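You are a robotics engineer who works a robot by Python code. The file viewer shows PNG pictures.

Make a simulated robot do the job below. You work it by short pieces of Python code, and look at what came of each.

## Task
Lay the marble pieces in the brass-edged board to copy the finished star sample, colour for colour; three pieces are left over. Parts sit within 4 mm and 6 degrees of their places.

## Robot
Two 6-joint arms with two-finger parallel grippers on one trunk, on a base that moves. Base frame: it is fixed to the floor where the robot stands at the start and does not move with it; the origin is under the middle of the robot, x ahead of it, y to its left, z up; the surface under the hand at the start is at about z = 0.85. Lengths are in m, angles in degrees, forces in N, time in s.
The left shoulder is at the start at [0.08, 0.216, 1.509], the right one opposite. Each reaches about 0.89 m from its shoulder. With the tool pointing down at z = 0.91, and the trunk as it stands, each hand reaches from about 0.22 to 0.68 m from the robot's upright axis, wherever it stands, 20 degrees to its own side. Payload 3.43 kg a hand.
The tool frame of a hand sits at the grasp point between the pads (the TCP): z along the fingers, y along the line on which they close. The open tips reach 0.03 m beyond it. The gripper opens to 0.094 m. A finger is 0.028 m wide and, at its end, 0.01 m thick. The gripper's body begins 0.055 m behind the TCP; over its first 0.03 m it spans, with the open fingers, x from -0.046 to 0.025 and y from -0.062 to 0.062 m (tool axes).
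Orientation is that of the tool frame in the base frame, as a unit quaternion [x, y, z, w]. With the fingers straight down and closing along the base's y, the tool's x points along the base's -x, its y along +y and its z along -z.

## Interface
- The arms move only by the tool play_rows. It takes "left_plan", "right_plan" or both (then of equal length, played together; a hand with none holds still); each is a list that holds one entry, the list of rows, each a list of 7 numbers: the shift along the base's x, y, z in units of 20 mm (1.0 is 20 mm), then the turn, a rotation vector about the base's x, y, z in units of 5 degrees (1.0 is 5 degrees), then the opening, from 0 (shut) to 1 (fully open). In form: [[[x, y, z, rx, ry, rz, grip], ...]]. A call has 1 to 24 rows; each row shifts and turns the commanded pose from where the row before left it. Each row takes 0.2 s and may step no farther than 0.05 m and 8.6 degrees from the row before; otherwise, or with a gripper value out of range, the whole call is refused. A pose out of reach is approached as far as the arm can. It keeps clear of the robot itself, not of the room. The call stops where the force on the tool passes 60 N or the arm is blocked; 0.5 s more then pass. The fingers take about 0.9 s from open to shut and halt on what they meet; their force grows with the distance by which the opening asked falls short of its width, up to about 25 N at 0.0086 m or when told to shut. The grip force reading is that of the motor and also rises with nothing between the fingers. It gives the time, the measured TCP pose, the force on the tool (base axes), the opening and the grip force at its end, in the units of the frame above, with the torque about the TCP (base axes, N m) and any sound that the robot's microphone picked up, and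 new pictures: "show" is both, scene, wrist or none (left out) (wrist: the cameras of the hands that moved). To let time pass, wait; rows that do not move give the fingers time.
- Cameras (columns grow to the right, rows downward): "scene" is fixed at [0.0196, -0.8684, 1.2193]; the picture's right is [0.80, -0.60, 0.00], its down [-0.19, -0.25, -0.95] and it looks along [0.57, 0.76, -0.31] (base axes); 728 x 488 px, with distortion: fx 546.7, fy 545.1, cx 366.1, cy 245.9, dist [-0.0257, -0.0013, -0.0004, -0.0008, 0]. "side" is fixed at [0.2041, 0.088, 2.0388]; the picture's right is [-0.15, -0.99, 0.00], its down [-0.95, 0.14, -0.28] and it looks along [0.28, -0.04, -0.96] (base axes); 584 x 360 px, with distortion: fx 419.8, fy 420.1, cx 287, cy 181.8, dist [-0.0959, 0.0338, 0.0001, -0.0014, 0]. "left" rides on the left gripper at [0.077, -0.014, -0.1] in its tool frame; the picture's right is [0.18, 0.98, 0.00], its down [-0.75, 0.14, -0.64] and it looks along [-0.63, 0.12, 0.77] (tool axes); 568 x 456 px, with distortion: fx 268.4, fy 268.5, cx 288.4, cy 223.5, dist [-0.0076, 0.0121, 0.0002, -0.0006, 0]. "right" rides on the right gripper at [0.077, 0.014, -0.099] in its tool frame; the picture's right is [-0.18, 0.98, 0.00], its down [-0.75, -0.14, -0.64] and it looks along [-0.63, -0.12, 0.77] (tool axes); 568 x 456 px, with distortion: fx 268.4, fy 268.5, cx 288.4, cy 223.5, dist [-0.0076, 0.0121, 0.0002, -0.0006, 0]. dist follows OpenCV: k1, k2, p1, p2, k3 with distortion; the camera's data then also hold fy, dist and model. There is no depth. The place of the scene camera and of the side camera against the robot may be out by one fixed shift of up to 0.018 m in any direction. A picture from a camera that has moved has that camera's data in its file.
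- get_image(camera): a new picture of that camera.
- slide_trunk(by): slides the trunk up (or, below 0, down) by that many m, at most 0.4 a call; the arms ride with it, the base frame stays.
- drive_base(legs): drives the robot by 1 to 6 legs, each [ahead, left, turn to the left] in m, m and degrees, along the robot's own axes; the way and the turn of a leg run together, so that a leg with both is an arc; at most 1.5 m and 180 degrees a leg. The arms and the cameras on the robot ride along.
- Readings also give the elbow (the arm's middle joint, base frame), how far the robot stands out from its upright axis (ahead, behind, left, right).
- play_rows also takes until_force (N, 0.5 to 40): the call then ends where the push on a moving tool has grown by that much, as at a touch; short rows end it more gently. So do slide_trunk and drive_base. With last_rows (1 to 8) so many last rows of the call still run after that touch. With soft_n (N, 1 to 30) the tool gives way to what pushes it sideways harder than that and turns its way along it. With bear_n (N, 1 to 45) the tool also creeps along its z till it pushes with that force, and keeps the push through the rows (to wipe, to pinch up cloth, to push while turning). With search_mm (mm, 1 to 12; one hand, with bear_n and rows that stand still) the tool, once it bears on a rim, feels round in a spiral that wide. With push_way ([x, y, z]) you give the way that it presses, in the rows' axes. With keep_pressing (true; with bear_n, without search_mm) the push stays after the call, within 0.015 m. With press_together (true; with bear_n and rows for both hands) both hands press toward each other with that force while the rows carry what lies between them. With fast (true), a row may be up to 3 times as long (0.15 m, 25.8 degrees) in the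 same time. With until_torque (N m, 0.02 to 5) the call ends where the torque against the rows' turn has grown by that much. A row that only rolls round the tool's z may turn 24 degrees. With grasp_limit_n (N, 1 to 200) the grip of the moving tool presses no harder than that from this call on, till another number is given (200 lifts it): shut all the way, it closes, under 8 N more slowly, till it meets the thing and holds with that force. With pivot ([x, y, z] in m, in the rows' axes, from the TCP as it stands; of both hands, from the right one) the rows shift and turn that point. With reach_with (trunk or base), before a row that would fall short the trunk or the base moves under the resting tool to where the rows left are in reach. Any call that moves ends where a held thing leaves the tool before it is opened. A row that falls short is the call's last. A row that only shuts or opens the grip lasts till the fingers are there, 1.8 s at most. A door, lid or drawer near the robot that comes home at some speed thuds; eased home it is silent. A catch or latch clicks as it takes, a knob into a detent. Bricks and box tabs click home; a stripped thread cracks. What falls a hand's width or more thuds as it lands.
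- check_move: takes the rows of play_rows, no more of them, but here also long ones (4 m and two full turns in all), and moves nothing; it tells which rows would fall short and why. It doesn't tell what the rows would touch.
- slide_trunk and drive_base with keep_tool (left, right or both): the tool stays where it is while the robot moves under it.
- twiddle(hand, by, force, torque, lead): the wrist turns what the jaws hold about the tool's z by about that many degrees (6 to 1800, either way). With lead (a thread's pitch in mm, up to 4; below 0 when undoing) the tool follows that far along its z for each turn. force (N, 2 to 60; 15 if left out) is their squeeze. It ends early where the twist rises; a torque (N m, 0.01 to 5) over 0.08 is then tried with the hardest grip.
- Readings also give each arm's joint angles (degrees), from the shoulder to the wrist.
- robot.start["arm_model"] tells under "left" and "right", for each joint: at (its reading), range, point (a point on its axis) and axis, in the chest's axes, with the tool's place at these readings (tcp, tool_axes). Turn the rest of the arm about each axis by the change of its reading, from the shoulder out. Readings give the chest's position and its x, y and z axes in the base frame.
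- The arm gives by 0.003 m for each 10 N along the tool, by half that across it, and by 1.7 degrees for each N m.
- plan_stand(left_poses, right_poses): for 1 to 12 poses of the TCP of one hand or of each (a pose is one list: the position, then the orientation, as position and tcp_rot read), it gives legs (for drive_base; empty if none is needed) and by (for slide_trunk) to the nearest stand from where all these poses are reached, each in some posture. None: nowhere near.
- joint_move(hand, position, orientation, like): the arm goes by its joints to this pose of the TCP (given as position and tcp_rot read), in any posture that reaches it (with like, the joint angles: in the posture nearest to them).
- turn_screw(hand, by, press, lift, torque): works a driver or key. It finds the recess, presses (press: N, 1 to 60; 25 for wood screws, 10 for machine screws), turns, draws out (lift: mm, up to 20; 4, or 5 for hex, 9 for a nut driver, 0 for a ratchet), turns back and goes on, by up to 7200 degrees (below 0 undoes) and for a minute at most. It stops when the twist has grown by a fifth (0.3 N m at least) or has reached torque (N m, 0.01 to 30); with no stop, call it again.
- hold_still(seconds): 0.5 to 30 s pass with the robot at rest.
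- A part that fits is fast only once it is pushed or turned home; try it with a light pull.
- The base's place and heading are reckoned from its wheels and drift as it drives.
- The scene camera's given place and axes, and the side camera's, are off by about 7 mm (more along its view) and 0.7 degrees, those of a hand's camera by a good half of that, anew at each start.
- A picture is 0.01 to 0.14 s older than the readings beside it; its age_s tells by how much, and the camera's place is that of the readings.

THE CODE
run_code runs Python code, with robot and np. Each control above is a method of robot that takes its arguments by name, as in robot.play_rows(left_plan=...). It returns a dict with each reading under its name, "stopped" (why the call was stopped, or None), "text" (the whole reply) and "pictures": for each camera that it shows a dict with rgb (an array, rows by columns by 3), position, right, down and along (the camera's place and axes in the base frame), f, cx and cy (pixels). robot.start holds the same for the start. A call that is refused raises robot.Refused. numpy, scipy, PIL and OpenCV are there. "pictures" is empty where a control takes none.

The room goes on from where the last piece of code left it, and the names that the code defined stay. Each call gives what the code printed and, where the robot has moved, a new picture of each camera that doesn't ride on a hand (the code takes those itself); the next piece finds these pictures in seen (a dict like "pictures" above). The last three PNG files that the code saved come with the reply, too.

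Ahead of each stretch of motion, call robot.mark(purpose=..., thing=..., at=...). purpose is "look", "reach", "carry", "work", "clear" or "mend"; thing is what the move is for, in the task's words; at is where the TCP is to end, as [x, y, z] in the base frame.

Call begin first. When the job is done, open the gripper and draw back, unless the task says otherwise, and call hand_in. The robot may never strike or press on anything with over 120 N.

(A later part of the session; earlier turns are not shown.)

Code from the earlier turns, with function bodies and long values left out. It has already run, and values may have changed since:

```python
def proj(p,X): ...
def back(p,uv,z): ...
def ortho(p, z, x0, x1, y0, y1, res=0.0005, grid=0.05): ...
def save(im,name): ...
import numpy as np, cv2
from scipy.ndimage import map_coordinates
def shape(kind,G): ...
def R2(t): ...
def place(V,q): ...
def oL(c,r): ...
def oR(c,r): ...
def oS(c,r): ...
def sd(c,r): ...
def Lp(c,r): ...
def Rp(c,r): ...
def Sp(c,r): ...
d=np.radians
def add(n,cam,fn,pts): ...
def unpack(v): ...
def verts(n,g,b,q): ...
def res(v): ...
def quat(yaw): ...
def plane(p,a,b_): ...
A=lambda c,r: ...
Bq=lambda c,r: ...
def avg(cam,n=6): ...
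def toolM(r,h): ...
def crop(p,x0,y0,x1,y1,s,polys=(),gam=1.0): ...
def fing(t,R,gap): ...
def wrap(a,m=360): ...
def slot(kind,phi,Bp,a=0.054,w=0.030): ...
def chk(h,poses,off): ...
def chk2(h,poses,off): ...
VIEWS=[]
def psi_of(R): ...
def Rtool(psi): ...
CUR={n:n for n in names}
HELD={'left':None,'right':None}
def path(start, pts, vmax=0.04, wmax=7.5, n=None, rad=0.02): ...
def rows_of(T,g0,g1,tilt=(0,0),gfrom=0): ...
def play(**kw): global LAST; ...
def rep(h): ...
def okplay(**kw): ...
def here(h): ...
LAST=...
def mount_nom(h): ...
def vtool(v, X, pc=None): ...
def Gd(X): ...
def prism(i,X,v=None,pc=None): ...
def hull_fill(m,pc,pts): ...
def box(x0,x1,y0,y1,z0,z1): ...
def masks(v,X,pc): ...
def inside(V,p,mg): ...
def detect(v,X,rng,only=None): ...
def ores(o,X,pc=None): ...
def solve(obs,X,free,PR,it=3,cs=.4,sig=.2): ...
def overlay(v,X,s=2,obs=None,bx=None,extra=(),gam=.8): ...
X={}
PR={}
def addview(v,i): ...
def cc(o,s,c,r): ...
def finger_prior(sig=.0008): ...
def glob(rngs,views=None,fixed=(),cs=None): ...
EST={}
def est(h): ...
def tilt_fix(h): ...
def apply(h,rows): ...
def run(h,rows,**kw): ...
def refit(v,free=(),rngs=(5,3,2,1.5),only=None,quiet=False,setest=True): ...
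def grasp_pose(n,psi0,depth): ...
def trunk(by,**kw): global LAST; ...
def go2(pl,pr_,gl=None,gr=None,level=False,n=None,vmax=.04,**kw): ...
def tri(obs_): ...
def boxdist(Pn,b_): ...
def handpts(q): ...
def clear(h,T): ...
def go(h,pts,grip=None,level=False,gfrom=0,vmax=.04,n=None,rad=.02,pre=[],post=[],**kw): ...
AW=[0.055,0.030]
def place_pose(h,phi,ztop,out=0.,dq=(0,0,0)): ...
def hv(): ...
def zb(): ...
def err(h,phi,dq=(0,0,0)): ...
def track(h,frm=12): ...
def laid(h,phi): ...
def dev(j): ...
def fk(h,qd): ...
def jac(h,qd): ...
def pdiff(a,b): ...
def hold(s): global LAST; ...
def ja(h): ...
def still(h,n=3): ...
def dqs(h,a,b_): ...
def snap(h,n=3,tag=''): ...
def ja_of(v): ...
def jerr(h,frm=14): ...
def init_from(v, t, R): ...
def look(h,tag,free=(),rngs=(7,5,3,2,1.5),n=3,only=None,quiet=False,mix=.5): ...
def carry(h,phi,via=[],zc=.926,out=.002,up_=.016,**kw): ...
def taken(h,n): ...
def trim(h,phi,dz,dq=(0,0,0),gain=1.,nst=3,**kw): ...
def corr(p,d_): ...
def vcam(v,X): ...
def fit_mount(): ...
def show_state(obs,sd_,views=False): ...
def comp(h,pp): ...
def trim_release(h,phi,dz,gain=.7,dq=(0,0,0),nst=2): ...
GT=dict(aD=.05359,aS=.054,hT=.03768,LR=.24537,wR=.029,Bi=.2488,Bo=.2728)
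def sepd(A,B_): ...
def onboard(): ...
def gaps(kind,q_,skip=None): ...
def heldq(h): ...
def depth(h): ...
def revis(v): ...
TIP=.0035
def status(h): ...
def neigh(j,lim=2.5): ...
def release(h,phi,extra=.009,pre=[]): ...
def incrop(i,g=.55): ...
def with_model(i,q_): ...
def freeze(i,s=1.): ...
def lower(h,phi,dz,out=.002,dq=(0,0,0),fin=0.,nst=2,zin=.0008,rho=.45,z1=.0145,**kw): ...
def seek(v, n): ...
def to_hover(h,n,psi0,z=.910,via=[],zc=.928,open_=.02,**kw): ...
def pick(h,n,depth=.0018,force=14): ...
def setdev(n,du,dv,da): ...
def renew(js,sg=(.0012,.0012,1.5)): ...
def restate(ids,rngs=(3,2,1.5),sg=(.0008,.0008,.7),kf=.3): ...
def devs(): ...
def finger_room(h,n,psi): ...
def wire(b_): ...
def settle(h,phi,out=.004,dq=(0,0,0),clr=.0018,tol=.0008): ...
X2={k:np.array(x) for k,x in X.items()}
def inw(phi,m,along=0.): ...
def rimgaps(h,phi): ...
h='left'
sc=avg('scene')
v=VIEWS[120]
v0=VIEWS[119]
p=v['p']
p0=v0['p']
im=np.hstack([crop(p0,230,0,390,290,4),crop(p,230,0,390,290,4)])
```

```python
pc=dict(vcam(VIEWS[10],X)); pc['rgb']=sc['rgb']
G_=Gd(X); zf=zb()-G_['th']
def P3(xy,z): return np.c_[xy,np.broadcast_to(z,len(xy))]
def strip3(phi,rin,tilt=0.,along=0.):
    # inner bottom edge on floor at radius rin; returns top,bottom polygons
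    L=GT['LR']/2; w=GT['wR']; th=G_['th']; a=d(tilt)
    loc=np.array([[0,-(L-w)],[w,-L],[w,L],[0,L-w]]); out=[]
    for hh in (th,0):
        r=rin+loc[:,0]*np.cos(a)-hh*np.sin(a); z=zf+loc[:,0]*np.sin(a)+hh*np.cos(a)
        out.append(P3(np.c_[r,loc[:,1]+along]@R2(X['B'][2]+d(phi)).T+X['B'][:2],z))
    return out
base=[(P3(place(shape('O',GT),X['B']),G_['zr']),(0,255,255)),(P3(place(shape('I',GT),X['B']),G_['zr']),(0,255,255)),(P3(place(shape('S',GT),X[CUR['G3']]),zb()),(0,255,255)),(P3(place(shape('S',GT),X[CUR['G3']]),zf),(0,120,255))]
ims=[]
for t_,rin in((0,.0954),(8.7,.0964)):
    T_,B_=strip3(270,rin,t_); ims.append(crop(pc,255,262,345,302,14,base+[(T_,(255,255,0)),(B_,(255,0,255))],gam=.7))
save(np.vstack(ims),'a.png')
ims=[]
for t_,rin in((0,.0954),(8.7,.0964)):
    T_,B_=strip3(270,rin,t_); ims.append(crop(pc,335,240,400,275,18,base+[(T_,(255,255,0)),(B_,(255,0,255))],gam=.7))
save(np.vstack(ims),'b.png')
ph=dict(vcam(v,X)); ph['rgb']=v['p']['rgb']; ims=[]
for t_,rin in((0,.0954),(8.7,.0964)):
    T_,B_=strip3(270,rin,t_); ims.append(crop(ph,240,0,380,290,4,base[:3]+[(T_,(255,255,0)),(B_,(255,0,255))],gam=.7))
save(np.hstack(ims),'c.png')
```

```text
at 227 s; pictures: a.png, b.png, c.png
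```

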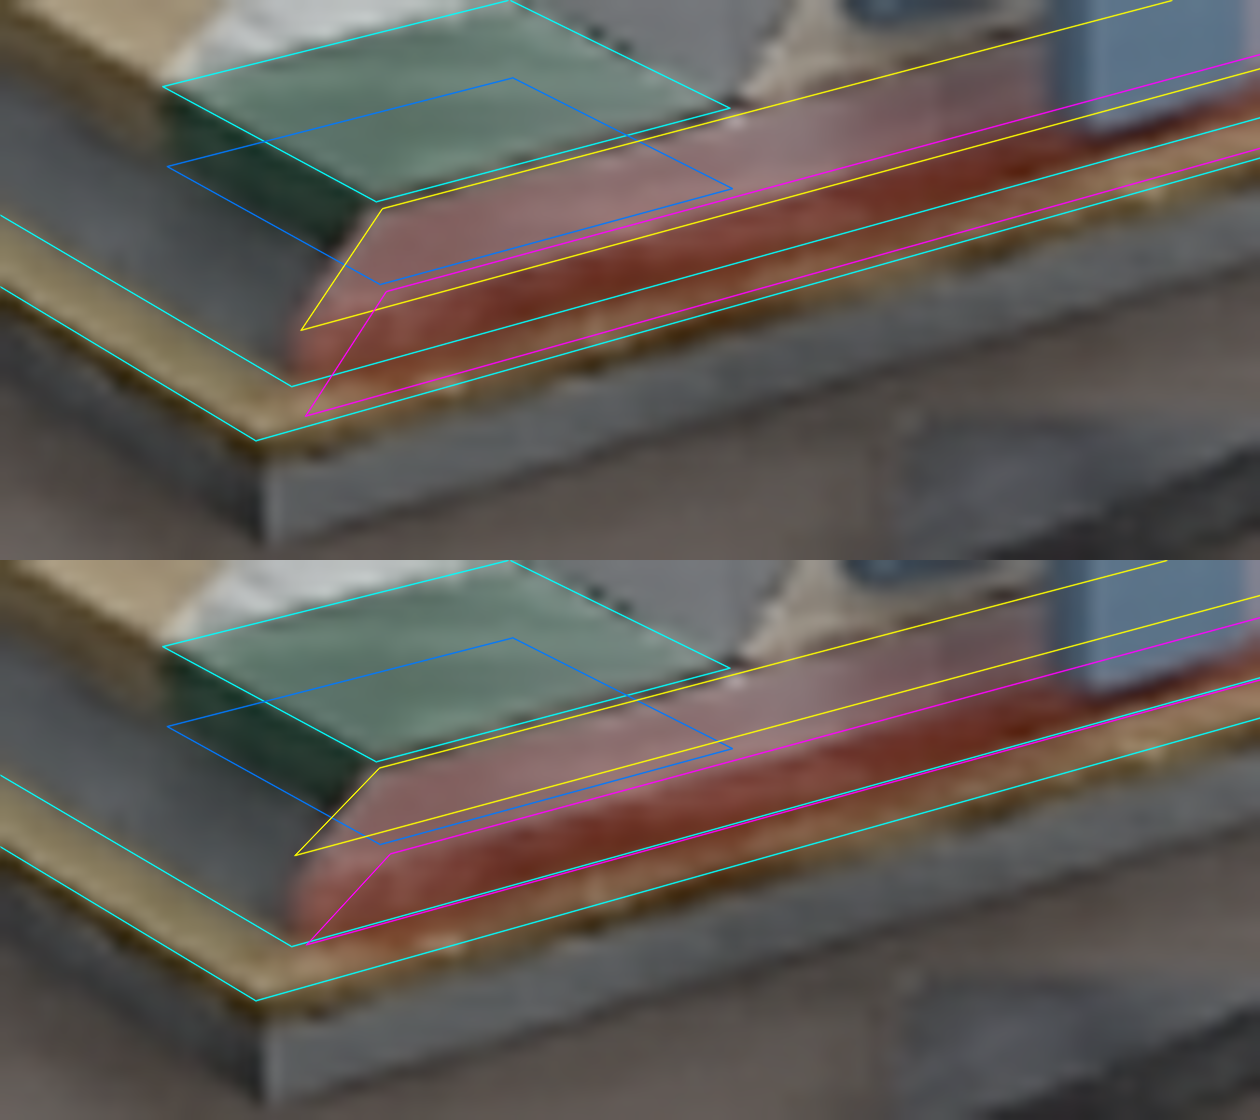

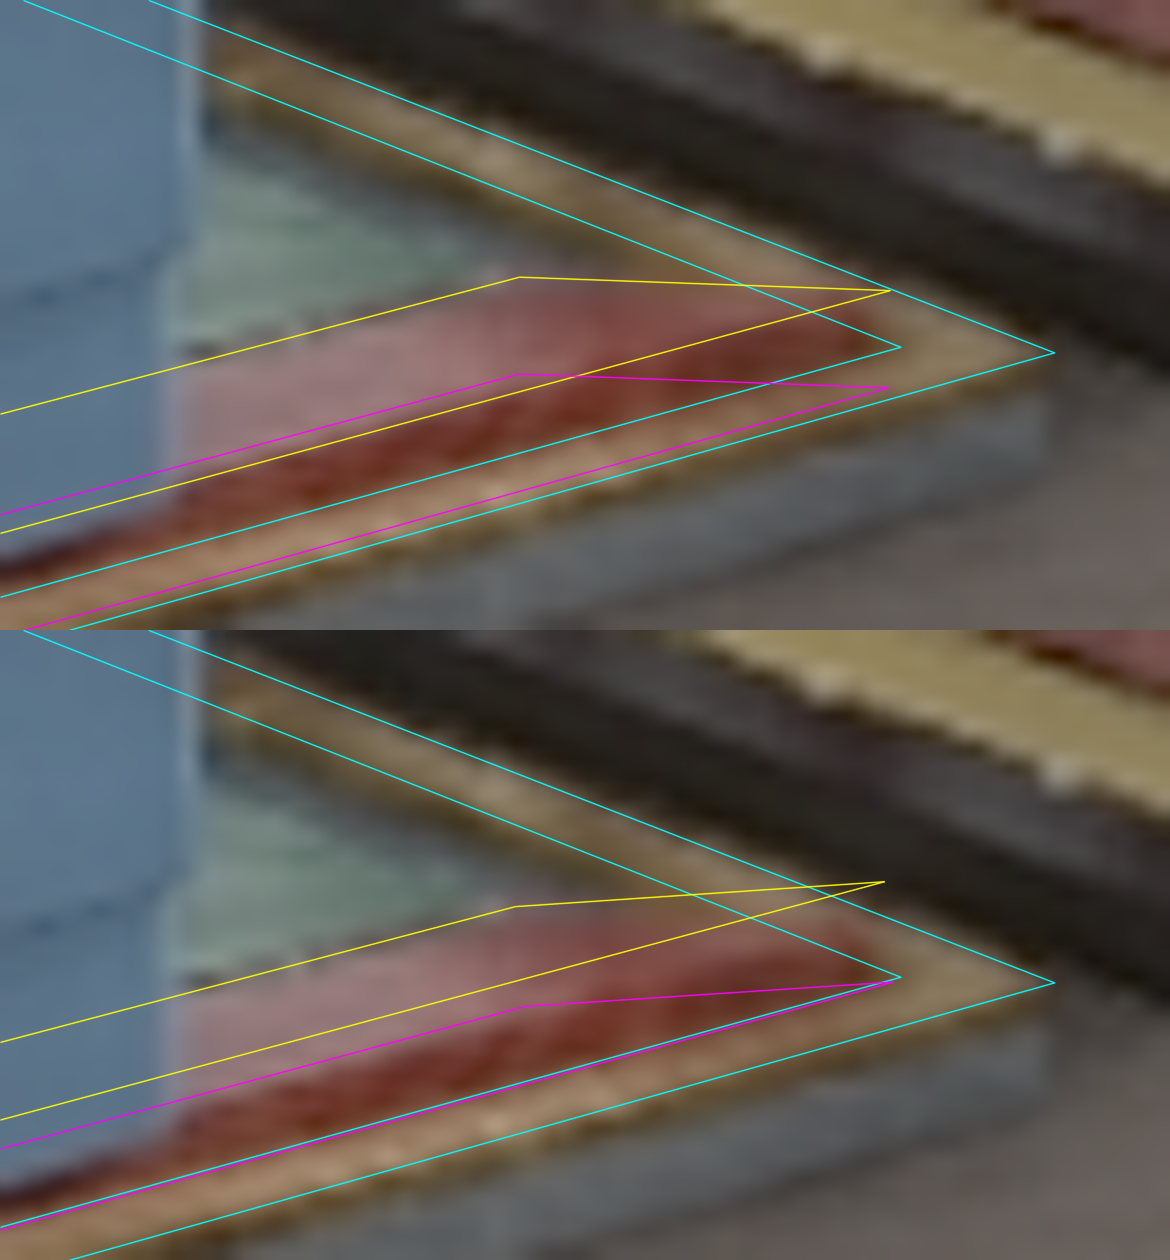

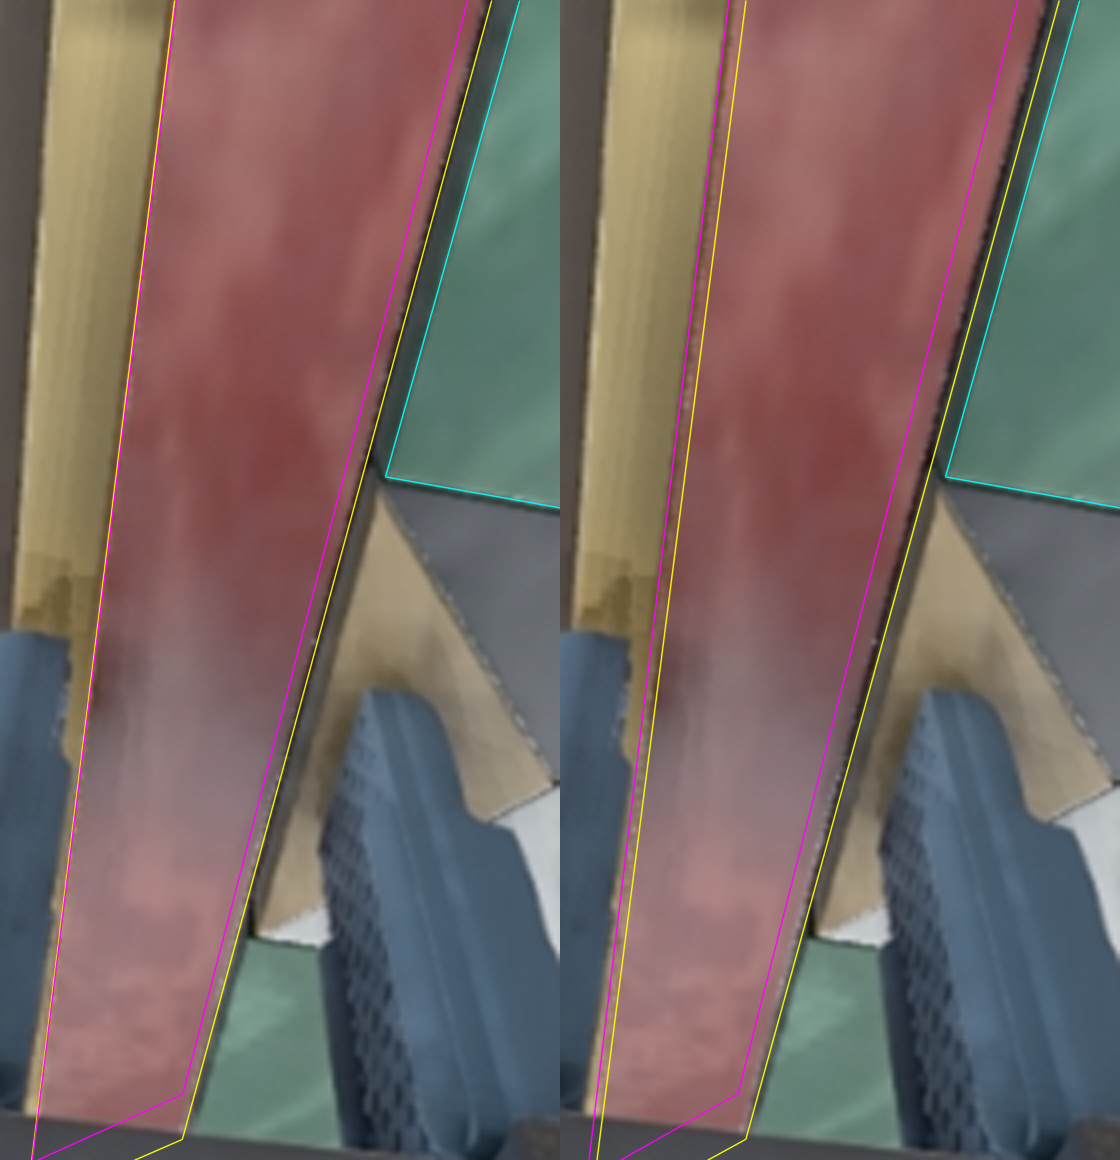

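```python
j=CUR['R1']; s_=slot('R',270,X['B'],*AW); X[j]=s_+inw(270,-.0012); PR[j]=(X[j].copy(),np.array([.001,.001,d(.3)]))
refit(v,[j],rngs=(3,2,1.5)); print(dev(j))
save(overlay(v,X,obs=v['obs'],s=2),'b.png')
print(grasp_pose('R2',2,.002))
v=to_hover('left','R2',2,via=[np.array([.54,.15,.928,2.5])],open_=.018)
print(finger_room('left','R2',2)); ja('left')
save(overlay(v,X,obs=v['obs'],s=2),'a.png')
```

```text
120 left let go R1b tool [ 0.5449 -0.0557  0.9042] psi 2.40 tilt [0.06 0.18] | vs pred [-0.2  0.4  0.5] 0.05 | vs reading [-1.6 -0.1  0.1] | n 1002 med 0.20 sd [0.07 0.08 0.04]
(np.float64(0.0007402887357984339), np.float64(-1.4022608232985876), np.float64(0.20546854010066795))
[0.48934895 0.29619178 0.88714025 2.81235445]
121 left over R2 tool [0.4863 0.2959 0.9101] psi 2.70 tilt [-0.17 -0.31] | vs pred [-3.  -0.3  0.1] -0.11 | vs reading [-1.7 -1.   1.1] | n 672 med 0.20 sd [0.26 0.25 0.36]
   seek R2 236 [-3.2 -0.2]
   grasp delta [ 0.0007 -0.0001 -0.0259  0.1385]
{}
   t 230.0 [21.4, -15.5, 0.0, 120.7, 0.2, -105.4, -18.6] F [0.2, -0.3, 0.2]
at 230 s; pictures: scene, side, b.png, a.png
```

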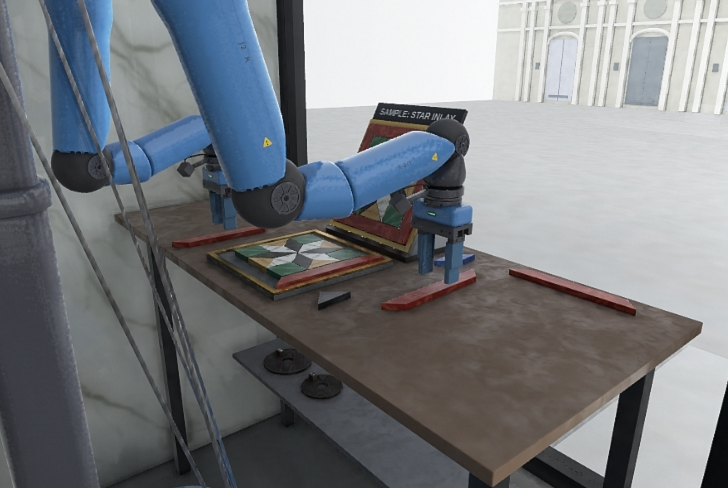

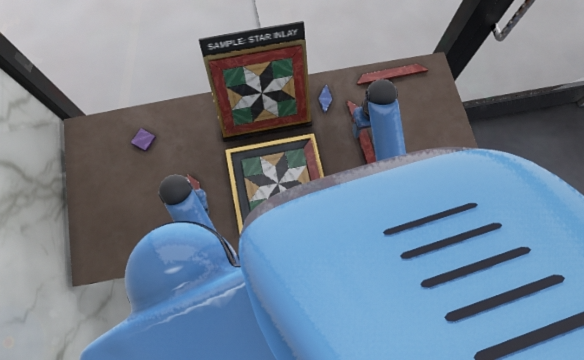

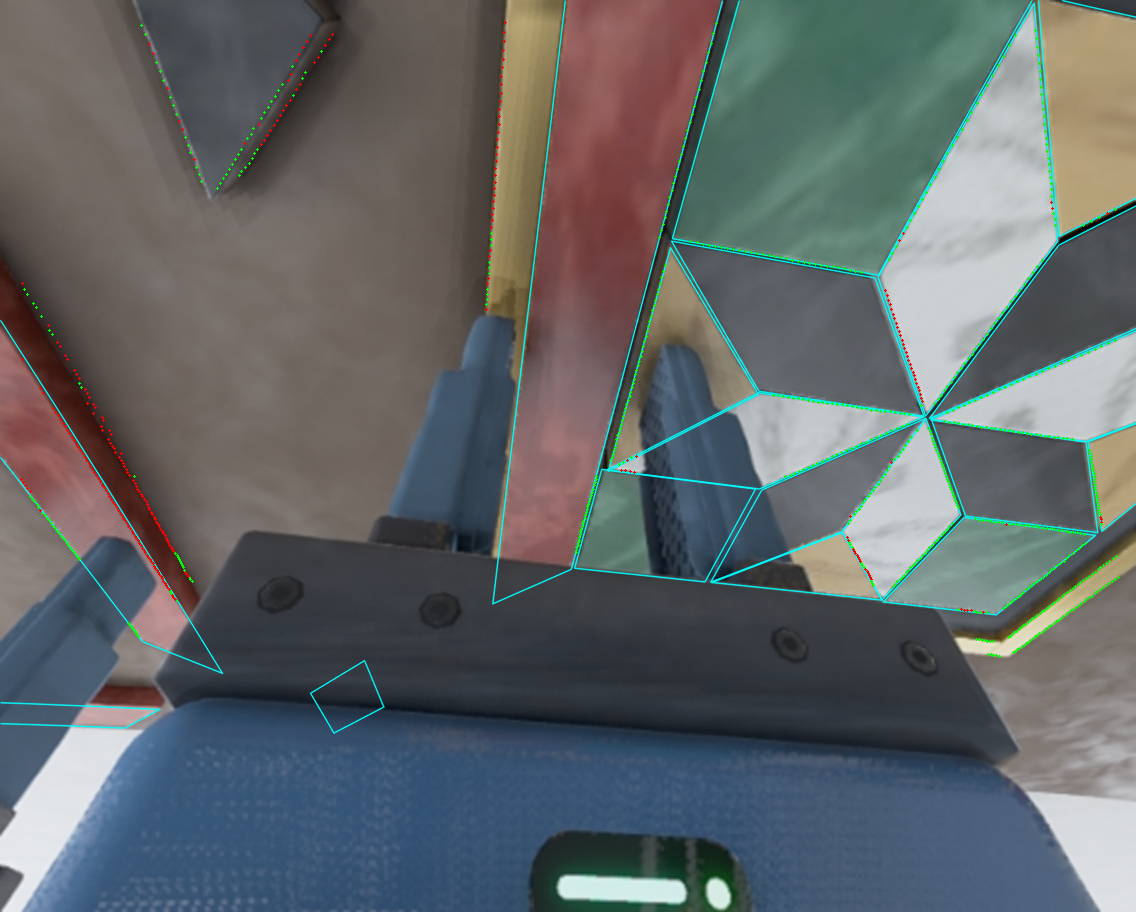

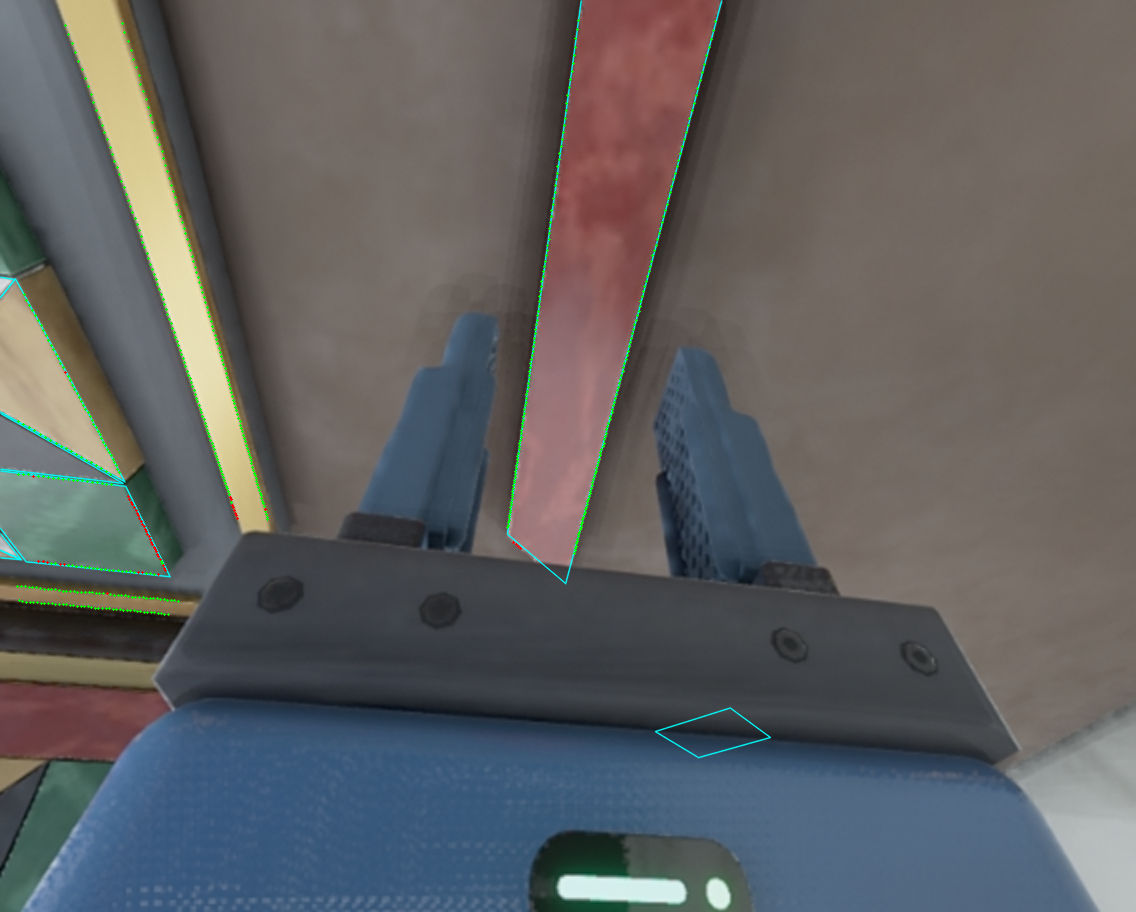

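```python
print(X['R2'],X2['R2'])
xa=X['R2'].copy(); xb=xa.copy(); xb[0]=X2['R2'][0]; xb[1]=xa[1]+(xb[0]-xa[0])*np.tan(xa[2]+np.pi/2)
ph=dict(vcam(v,X)); ph['rgb']=v['p']['rgb']
ims=[crop(ph,245,255,300,295,16,[(P3(place(shape('R',GT),x_),Gd(X)['zt']),(0,255,255))]) for x_ in (xa,xb)]
save(np.vstack(ims),'a.png')
# which earlier views saw the ends of the strips
for n in ['R2','R3','R4']:
    L=[]
    for vv in VIEWS:
        if vv['cam'] in('left','right') and n in vv.get('vis',[]):
            uv=proj(vcam(vv,X),P3(place(shape('R',GT),X[n]),Gd(X)['zt']))
            ok=[(0<u[0]<568 and 0<u[1]<260) for u in uv]
            if sum(ok)>=2: L.append((vv['id'],''.join('01'[int(o)] for o in ok)))
    print(n,L)
print(shape('R',GT))
```

```text
[ 0.4869868   0.29585566 -1.52110809] [ 0.48934096  0.29671303 -1.52055422]
R2 [(0, '1100'), (2, '1100'), (4, '1100'), (73, '1100'), (80, '1100'), (81, '1100'), (82, '1100'), (83, '1100'), (84, '1100')]
R3 [(1, '1011'), (3, '0011'), (79, '0011'), (86, '0011'), (87, '0011'), (91, '1100'), (98, '1100'), (99, '1100')]
R4 [(91, '0101'), (98, '0101')]
[[ 0.0145    0.093685]
 [-0.0145    0.122685]
 [-0.0145   -0.122685]
 [ 0.0145   -0.093685]]
at 230 s; pictures: a.png
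```

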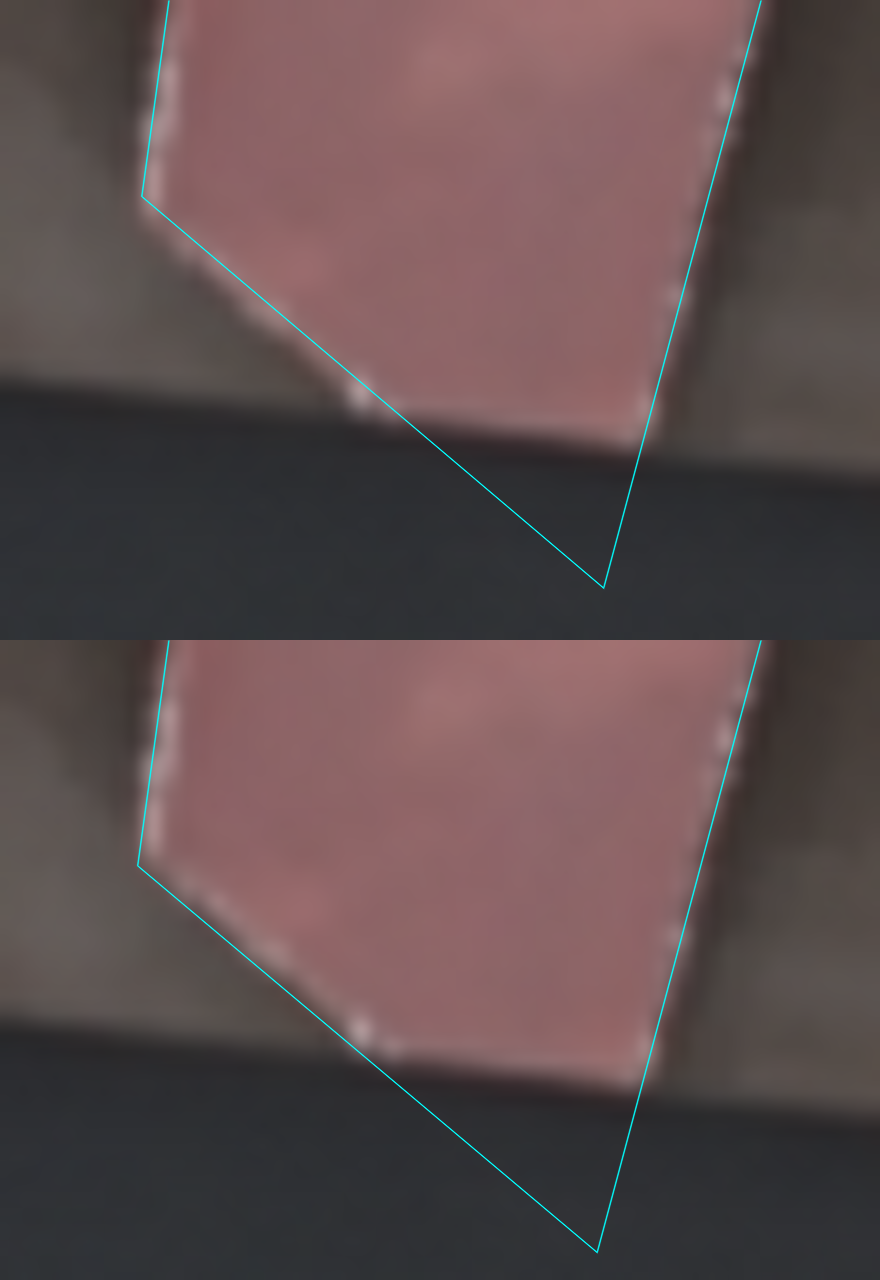

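```python
X['R2']=xb.copy()
k='v%d'%v['id']
for rg in (3,2,1.5):
    ob=detect(v,X,rg); s=solve(ob,X,[k,'R2'],{k:PR[k],'R2':(xb.copy(),[.0004,.001,d(1)])},it=3,cs=max(.35,rg/4))
v['obs']=ob; EST['left']=list(vtool(v,X)); print(X['R2'],est('left'),s['R2'])
v=pick('left','R2',depth=.0019,force=18)
save(overlay(v,X,obs=v['obs'],s=2),'a.png'); ja('left')
```

```text
[ 0.48934086  0.29598681 -1.52105326] [0.48630585 0.29591567 0.91011584 2.7022447 ] [0.00039992 0.00021821 0.00136146]
   by scene x -0.93 depth 1.01
122 left shut R2 tool [0.4903 0.296  0.8881] psi 3.38 tilt [-0.04  0.11] | vs pred [2.3 0.2 0.8] 0.53 | vs reading [-1.1 -0.1 -0.1] | n 455 med 0.23 sd [0.29 0.28 0.45]
    R2h xy [-0.94 -0.11] yaw -90.12 depth 0.93 tilt [-0.    0.07] sd [1.   0.06 0.3 ] [0.07 0.25 0.22]
   gap 0.0286 grip 15.0
   t 233.3 [20.9, -15.5, 0.0, 116.7, -0.1, -101.1, -17.6] F [0.0, 0.7, 0.6]
at 233 s; pictures: scene, side, a.png
```

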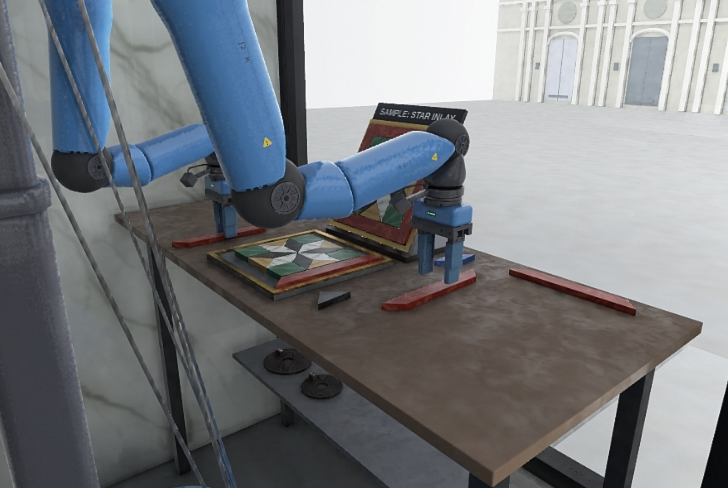

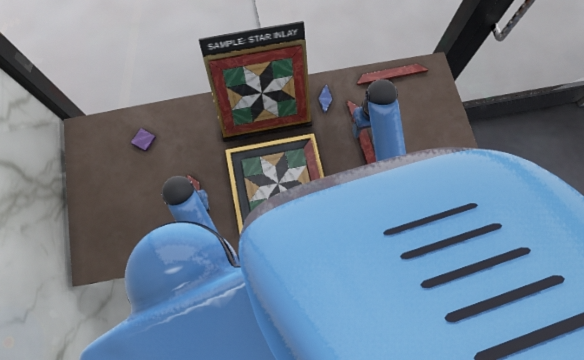

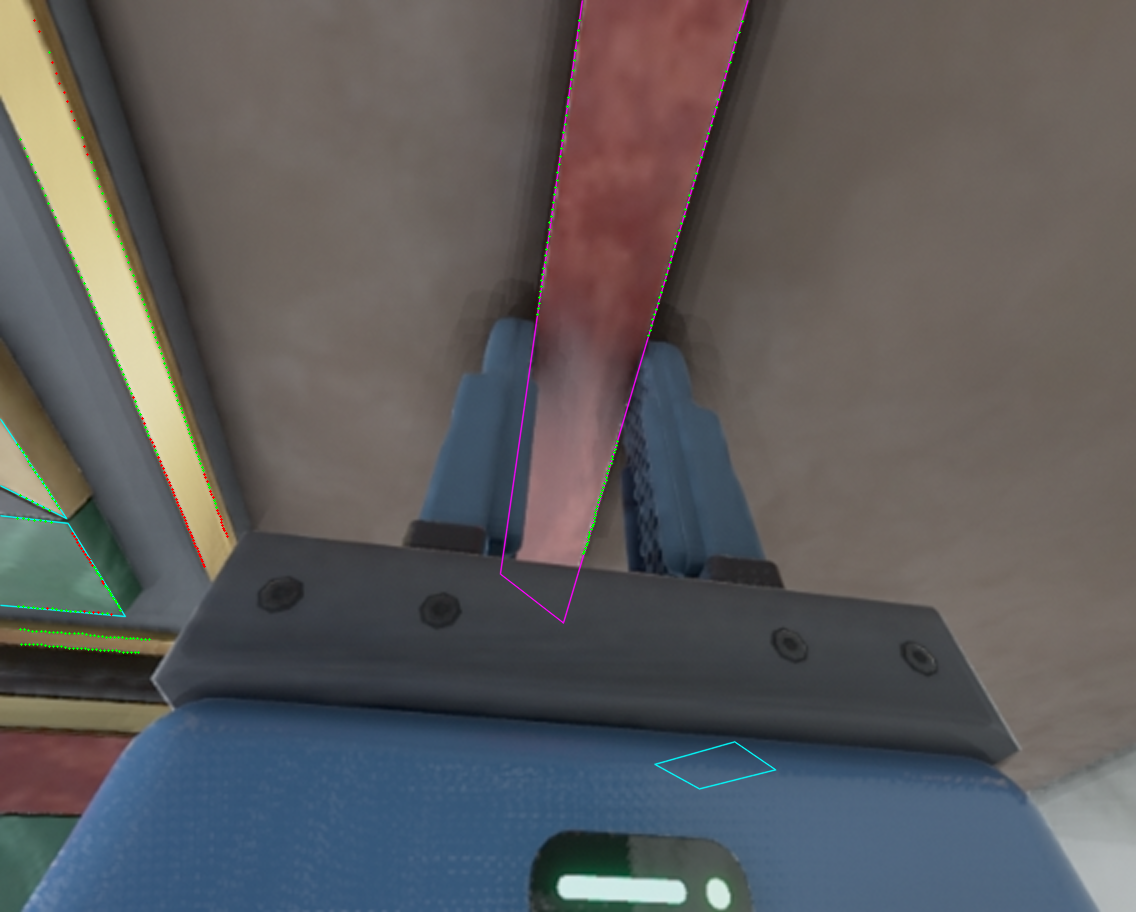

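```python
def edge_off(pc,A,B,fr,z,chan=(1,-1,0),rng=.004,N=41):
    # offset (mm, + = outward/right of A->B) of colour transition, sampled in the plane z
    A=np.array(A);B=np.array(B); t=(B-A)/np.linalg.norm(B-A); nn=np.array([t[1],-t[0]]); s_=np.linspace(-rng,rng,N)
    im=pc['rgb'].astype(float)@np.array(chan,float); prof=[]
    for f in fr:
        uv=proj(pc,P3(A+(B-A)*f+s_[:,None]*nn,z)); prof.append(map_coordinates(im,[uv[:,1],uv[:,0]],order=1))
    pr_=np.mean(prof,0); a,b=pr_[:N//5].mean(),pr_[-(N//5):].mean(); u=(pr_-b)/(a-b)
    return (np.trapezoid(u,s_)-rng)*1000,a,b
v1=VIEWS[121]; ph=dict(vcam(v1,X)); ph['rgb']=v1['p']['rgb']; Q=place(shape('R',GT),X['R2']); zt=Gd(X)['zt']
print(Q)
for ch in ((1,-1,0),(1,1,1)):
  print('mitre',edge_off(ph,Q[0],Q[1],np.linspace(.15,.3,8),zt,ch,rng=.003))
  print('inner',edge_off(ph,Q[3],Q[0],np.linspace(.85,.97,12),zt,ch,rng=.003))
  print('outer',edge_off(ph,Q[1],Q[2],np.linspace(.12,.22,12),zt,ch,rng=.003))
```

```text
[[0.58363095 0.286163  ]
 [0.61115313 0.31656908]
 [0.36608663 0.30436866]
 [0.39649272 0.27684649]]
mitre (np.float64(-0.5461538502669634), np.float64(38.68598080813444), np.float64(7.176223321069502))
inner (np.float64(-0.09706573466810231), np.float64(44.908521864416656), np.float64(7.8962419542643145))
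outer (np.float64(-0.11966924076159922), np.float64(42.406639909968234), np.float64(7.569783997129961))
mitre (np.float64(-0.31317724904105076), np.float64(365.0405896542598), np.float64(238.4623298215957))
inner (np.float64(0.4505408496698715), np.float64(340.1429580030208), np.float64(180.68071947348068))
outer (np.float64(0.11180118437076163), np.float64(352.6839057375688), np.float64(171.29631706017582))
at 233 s; pictures: none, as the robot has not moved
```

```python
i=HELD['left']; X[i][0]=-.0013; PR[i][0][0]=-.0013
v=carry('left',90,out=.003,up_=.017,zc=.922); ja('left'); status('left'); rimgaps('left',90)
save(overlay(v,X,obs=v['obs'],s=2),'a.png')
```

```text
123 left over 90 tool [0.5367 0.1639 0.9148] psi 2.24 tilt [0.31 0.08] | vs pred [ 0.5 -0.1 -0.1] -0.45 | vs reading [-1.1 -0.3  1. ] | n 762 med 0.22 sd [0.13 0.12 0.11]
    R2h xy [-1.3 -0.2] yaw -90.18 depth 0.85 tilt [-0.01  0.08] sd [0.15 0.05 0.14] [0.06 0.1  0.1 ]
   to go: -0.40 -2.75 -16.85 mm 0.50 deg
   t 235.2 [-8.1, -9.9, 0.0, 116.7, -0.3, -106.5, 10.4] F [0.1, -0.1, -1.7]
   gaps now {'T4': 2.1, 'W1': 4.33, 'G1': 2.53, 'K3': 3.01, 'G2': 4.07, 'rim': -2.84} real tip clearance 12.50
   outer corners: to rim [-0.69 -2.84] ends to rim [0.92 2.52]
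at 235 s; pictures: scene, side, a.png
```

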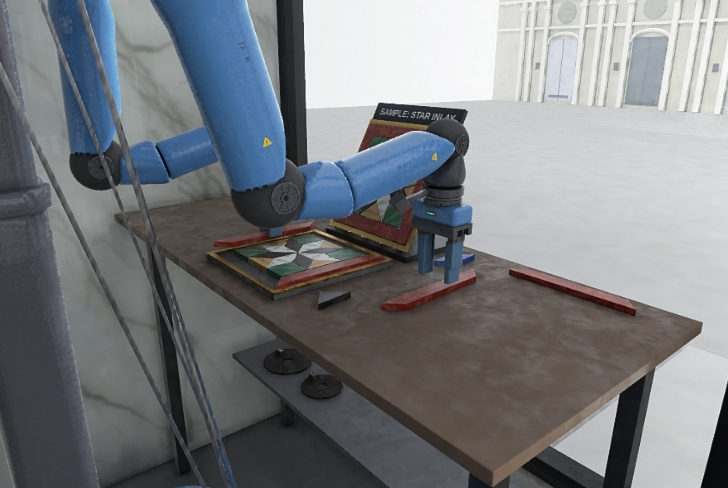

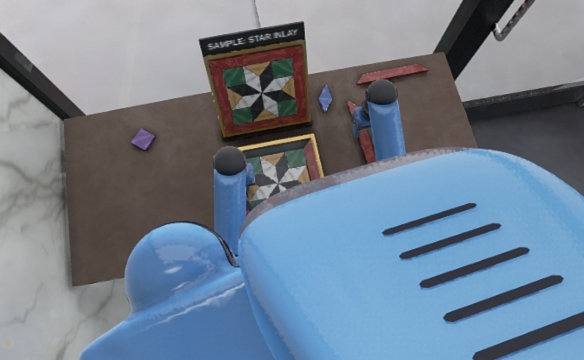

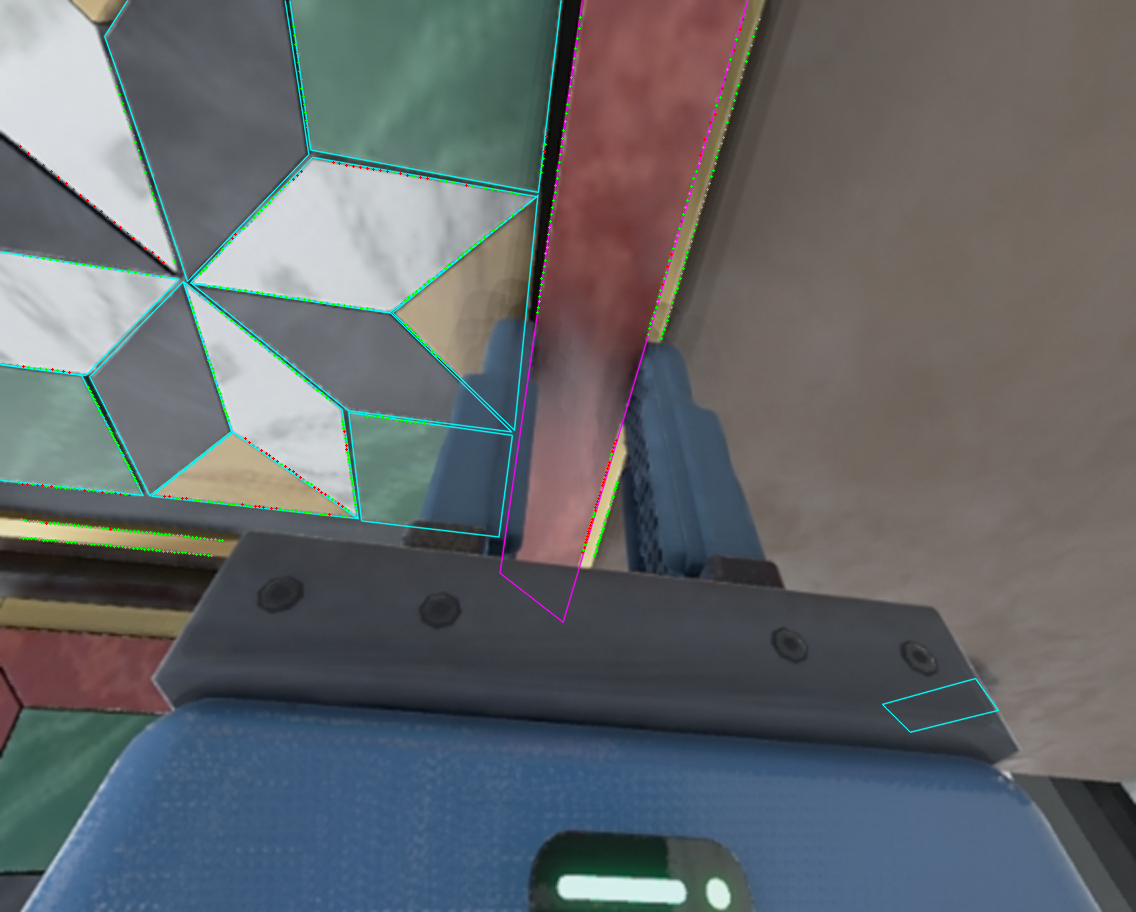

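```python
for vv in VIEWS[104:]:
    t,R=vtool(vv,X); print(vv['id'],vv['cam'],vv['tag'],'psi %.2f'%psi_of(R),'read %.2f'%psi_of(vv['R']),'diff %.2f'%wrap(psi_of(R)-psi_of(vv['R'])),'dr %.2f'%wrap(psi_of(R)-(psi_of(vv['dr'][1]) if np.ndim(vv['dr'][1]) else vv['dr'][1])),vv['ja'][0],vv['ja'][6],((t-vv['dr'][0])*1000).round(1))
```

```text
104 left over T3 psi 67.78 read 67.83 diff -0.05 dr -0.08 62.1 5.7 [ 0.1 -2.  -0.8]
105 left shut T3 psi 67.80 read 67.67 diff 0.13 dr -0.17 62.5 5.5 [ 0.6 -1.3 -0.2]
106 left over 0 psi 92.41 read 92.43 diff -0.02 dr -0.40 -21.7 114.3 [-1.  -2.7  0. ]
107 left down 0 psi 92.91 read 92.92 diff -0.00 dr -0.15 -21.8 114.8 [ 0.8 -3.1 -1.2]
108 left let go T3b psi 92.92 read 92.92 diff 0.01 dr -0.03 -21.7 114.8 [ 0.8 -2.8 -0.2]
109 left over T2 psi 92.34 read 92.43 diff -0.09 dr -0.15 43.6 49.0 [ 1.2 -1.5  1.2]
110 left shut T2 psi 92.52 read 92.27 diff 0.26 dr -0.10 43.6 49.0 [ 1.4 -0.7 -1. ]
111 left over 180 psi 92.38 read 92.27 diff 0.11 dr -0.17 -36.4 128.8 [ 0.1 -2.5 -1.2]
112 left down 180 psi 92.37 read 92.27 diff 0.10 dr -0.24 -35.5 127.9 [ 0.6 -2.5 -0.9]
113 left let go T2b psi 92.39 read 92.27 diff 0.12 dr -0.22 -35.4 127.9 [ 0.9 -2.8 -0.9]
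114 left over R1 psi 6.69 read 6.77 diff -0.08 dr 0.02 6.2 0.6 [-0.9 -0.8 -1.2]
115 left shut R1 psi 6.69 read 6.54 diff 0.15 dr 0.09 5.5 1.2 [-0.3 -0.7 -0.5]
116 left over 270 psi 2.28 read 2.18 diff 0.10 dr -0.17 -41.8 44.1 [-1.3 -0.2 -1.6]
117 left down 270 psi 2.86 read 2.64 diff 0.22 dr 0.16 -41.3 44.2 [-0.2 -0.7 -2. ]
118 left trim 270 psi 2.32 read 2.18 diff 0.14 dr -0.22 -41.3 43.7 [ 0.4 -1.  -2.1]
119 left trim 270 psi 2.35 read 2.18 diff 0.17 dr -0.19 -41.3 43.7 [ 0.3 -1.2 -2. ]
120 left let go R1b psi 2.40 read 2.18 diff 0.22 dr -0.14 -41.3 43.6 [ 0.1 -0.8 -1.5]
121 left over R2 psi 2.70 read 2.63 diff 0.07 dr -0.25 21.4 -18.6 [-3.  -1.1 -1.4]
122 left shut R2 psi 3.38 read 3.09 diff 0.29 dr 0.28 20.9 -17.6 [-0.7 -0.9 -0.5]
123 left over 90 psi 2.24 read 2.18 diff 0.07 dr -0.17 -8.1 10.4 [-0.1 -1.  -0.6]
at 235 s; pictures: none, as the robot has not moved
```

```python
h='left'
e=lower(h,90,depth(h)+TIP+.0016,out=.0025,dq=inw(90,.0006)+[0,0,d(-.22)],until_force=6); status(h); rimgaps(h,90); print(LAST['stopped'])
v=VIEWS[-1]; save(overlay(v,X,obs=v['obs'],s=2),'a.png')
```

```text
comp [ 0.24 -0.07  0.    0.  ]
124 left down 90 tool [0.5359 0.1606 0.9041] psi 2.76 tilt [0.29 0.1 ] | vs pred [-0.7  0.1  0.2] 0.23 | vs reading [-2.1  0.5  0. ] | n 712 med 0.23 sd [0.12 0.11 0.1 ]
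    R2h xy [-1.3  -0.14] yaw -90.19 depth 0.86 tilt [-0.01  0.08] sd [0.15 0.05 0.14] [0.05 0.1  0.1 ]
   to go: 0.42 -0.13 -6.17 mm -0.21 deg
   cmd dq [-0.68 -0.19 -1.8  -0.    1.99  0.97] excess [-0.   -0.09  0.12 -0.02 -0.05  0.23]
   t 237.0 [-8.8, -10.2, 0.0, 115.1, -0.3, -104.5, 11.6] F [0.5, -0.2, -2.3]
   gaps now {'T4': -0.77, 'W1': 0.8, 'G1': -0.32, 'K3': 0.15, 'G2': 0.38, 'rim': 1.41} real tip clearance 1.81
   outer corners: to rim [1.44 1.41] ends to rim [1.98 1.45]
None
at 237 s; pictures: scene, side, a.png
```

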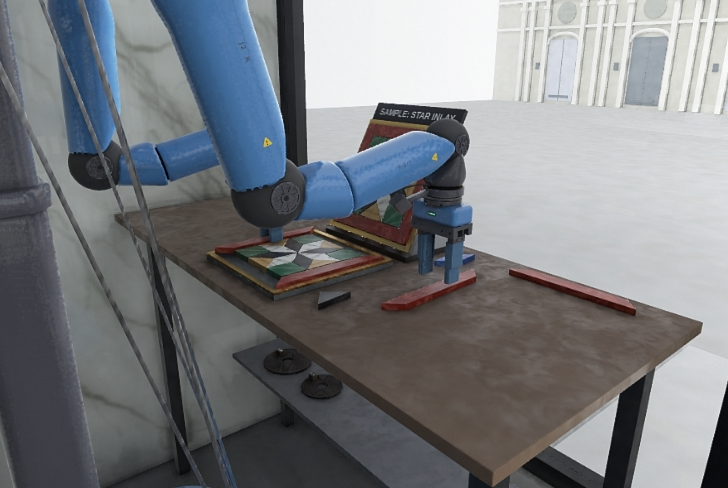

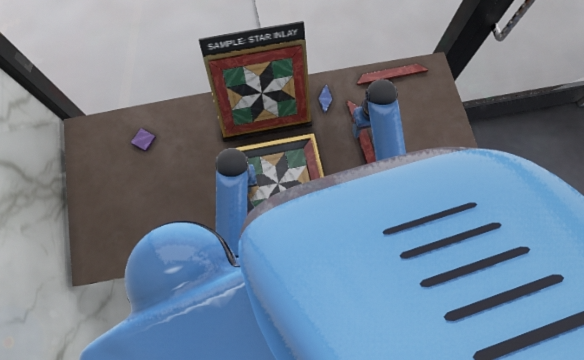

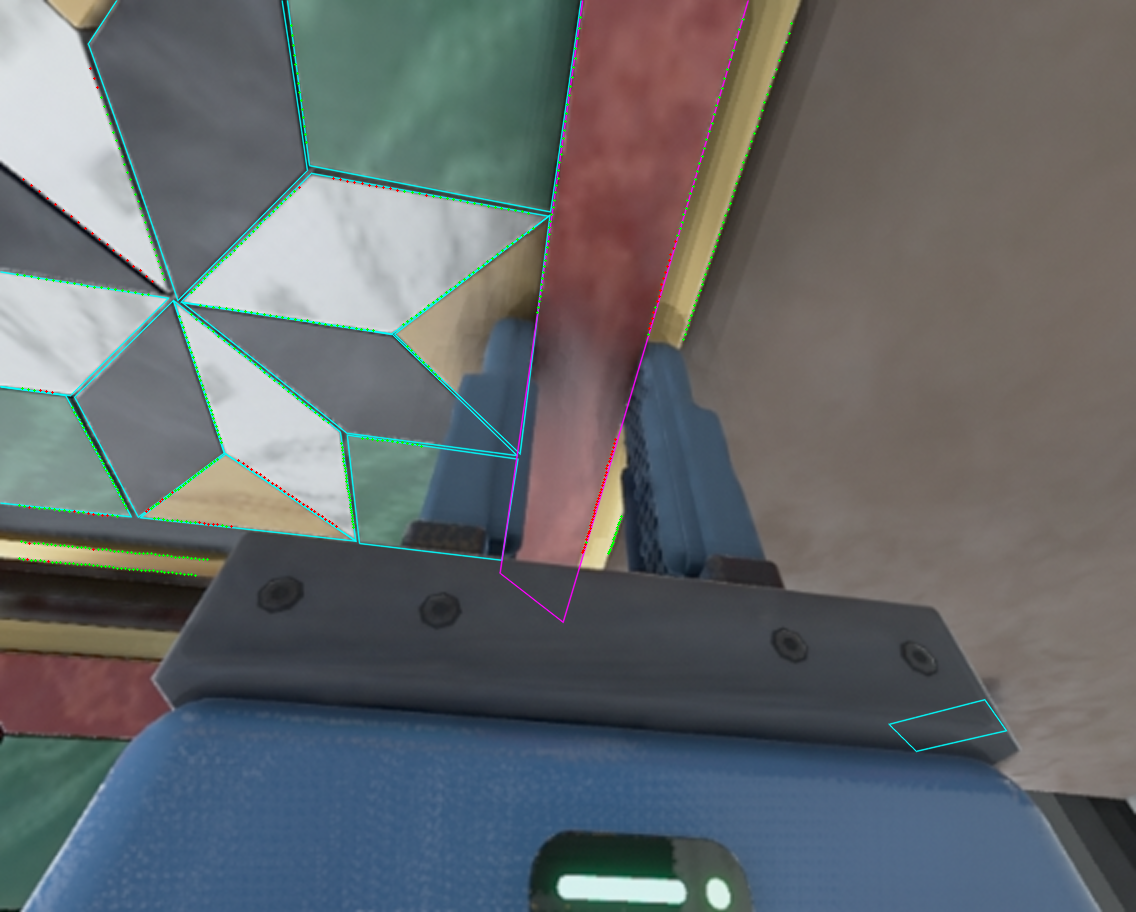

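```python
v=release(h,90); devs(); ja(h)
save(overlay(v,X,obs=v['obs'],s=2),'a.png')
sc=avg('scene'); pc=dict(vcam(VIEWS[10],X)); pc['rgb']=sc['rgb']
T_,B_=strip3(90,.0944,0)
save(np.vstack([crop(pc,200,222,330,272,10,[],gam=.7),crop(pc,200,222,330,272,10,base[:2]+[(T_,(255,255,0))],gam=.7)]),'b.png')
```

```text
by hand [ 0.26 -0.55 -0.06]
125 left let go R2b tool [0.5364 0.1604 0.9041] psi 2.70 tilt [0.31 0.2 ] | vs pred [ 0.5 -0.2 -0.1] -0.06 | vs reading [-1.7  0.3  0.1] | n 677 med 0.24 sd [0.16 0.14 0.13]
after [ 0.26 -0.63  0.46]
W2@22 (-0.8,-0.2) 0.3°; K3@67 (-0.2,1.1) 0.2°; W1@112 (1.0,0.5) 0.4°; K1@157 (1.1,0.3) 0.6°; W3@202 (0.5,0.1) -0.3°; K2@247 (0.1,0.1) -0.0°; W4@292 (-0.3,0.2) 0.3°; K4@337 (-0.7,0.6) 0.2°; G1@45 (0.4,0.7) -0.2°; G2@135 (0.1,0.1) -0.2°; G3@225 (0.2,0.7) 0.2°; G4@315 (-1.0,-0.8) 0.1°; T3@0 (-1.2,0.6) 0.2°; T4@90 (0.1,0.7) 0.9°; T2@180 (0.2,-0.6) -0.5°; T1@270 (0.9,1.1) 0.4°; R2@90 (0.3,-0.6) 0.5°; R1@270 (0.0,-1.4) 0.2°
   t 237.8 [-8.8, -10.2, 0.0, 115.0, -0.3, -104.4, 11.6] F [-0.4, -0.2, -0.1]
at 238 s; pictures: scene, side, a.png, b.png
```

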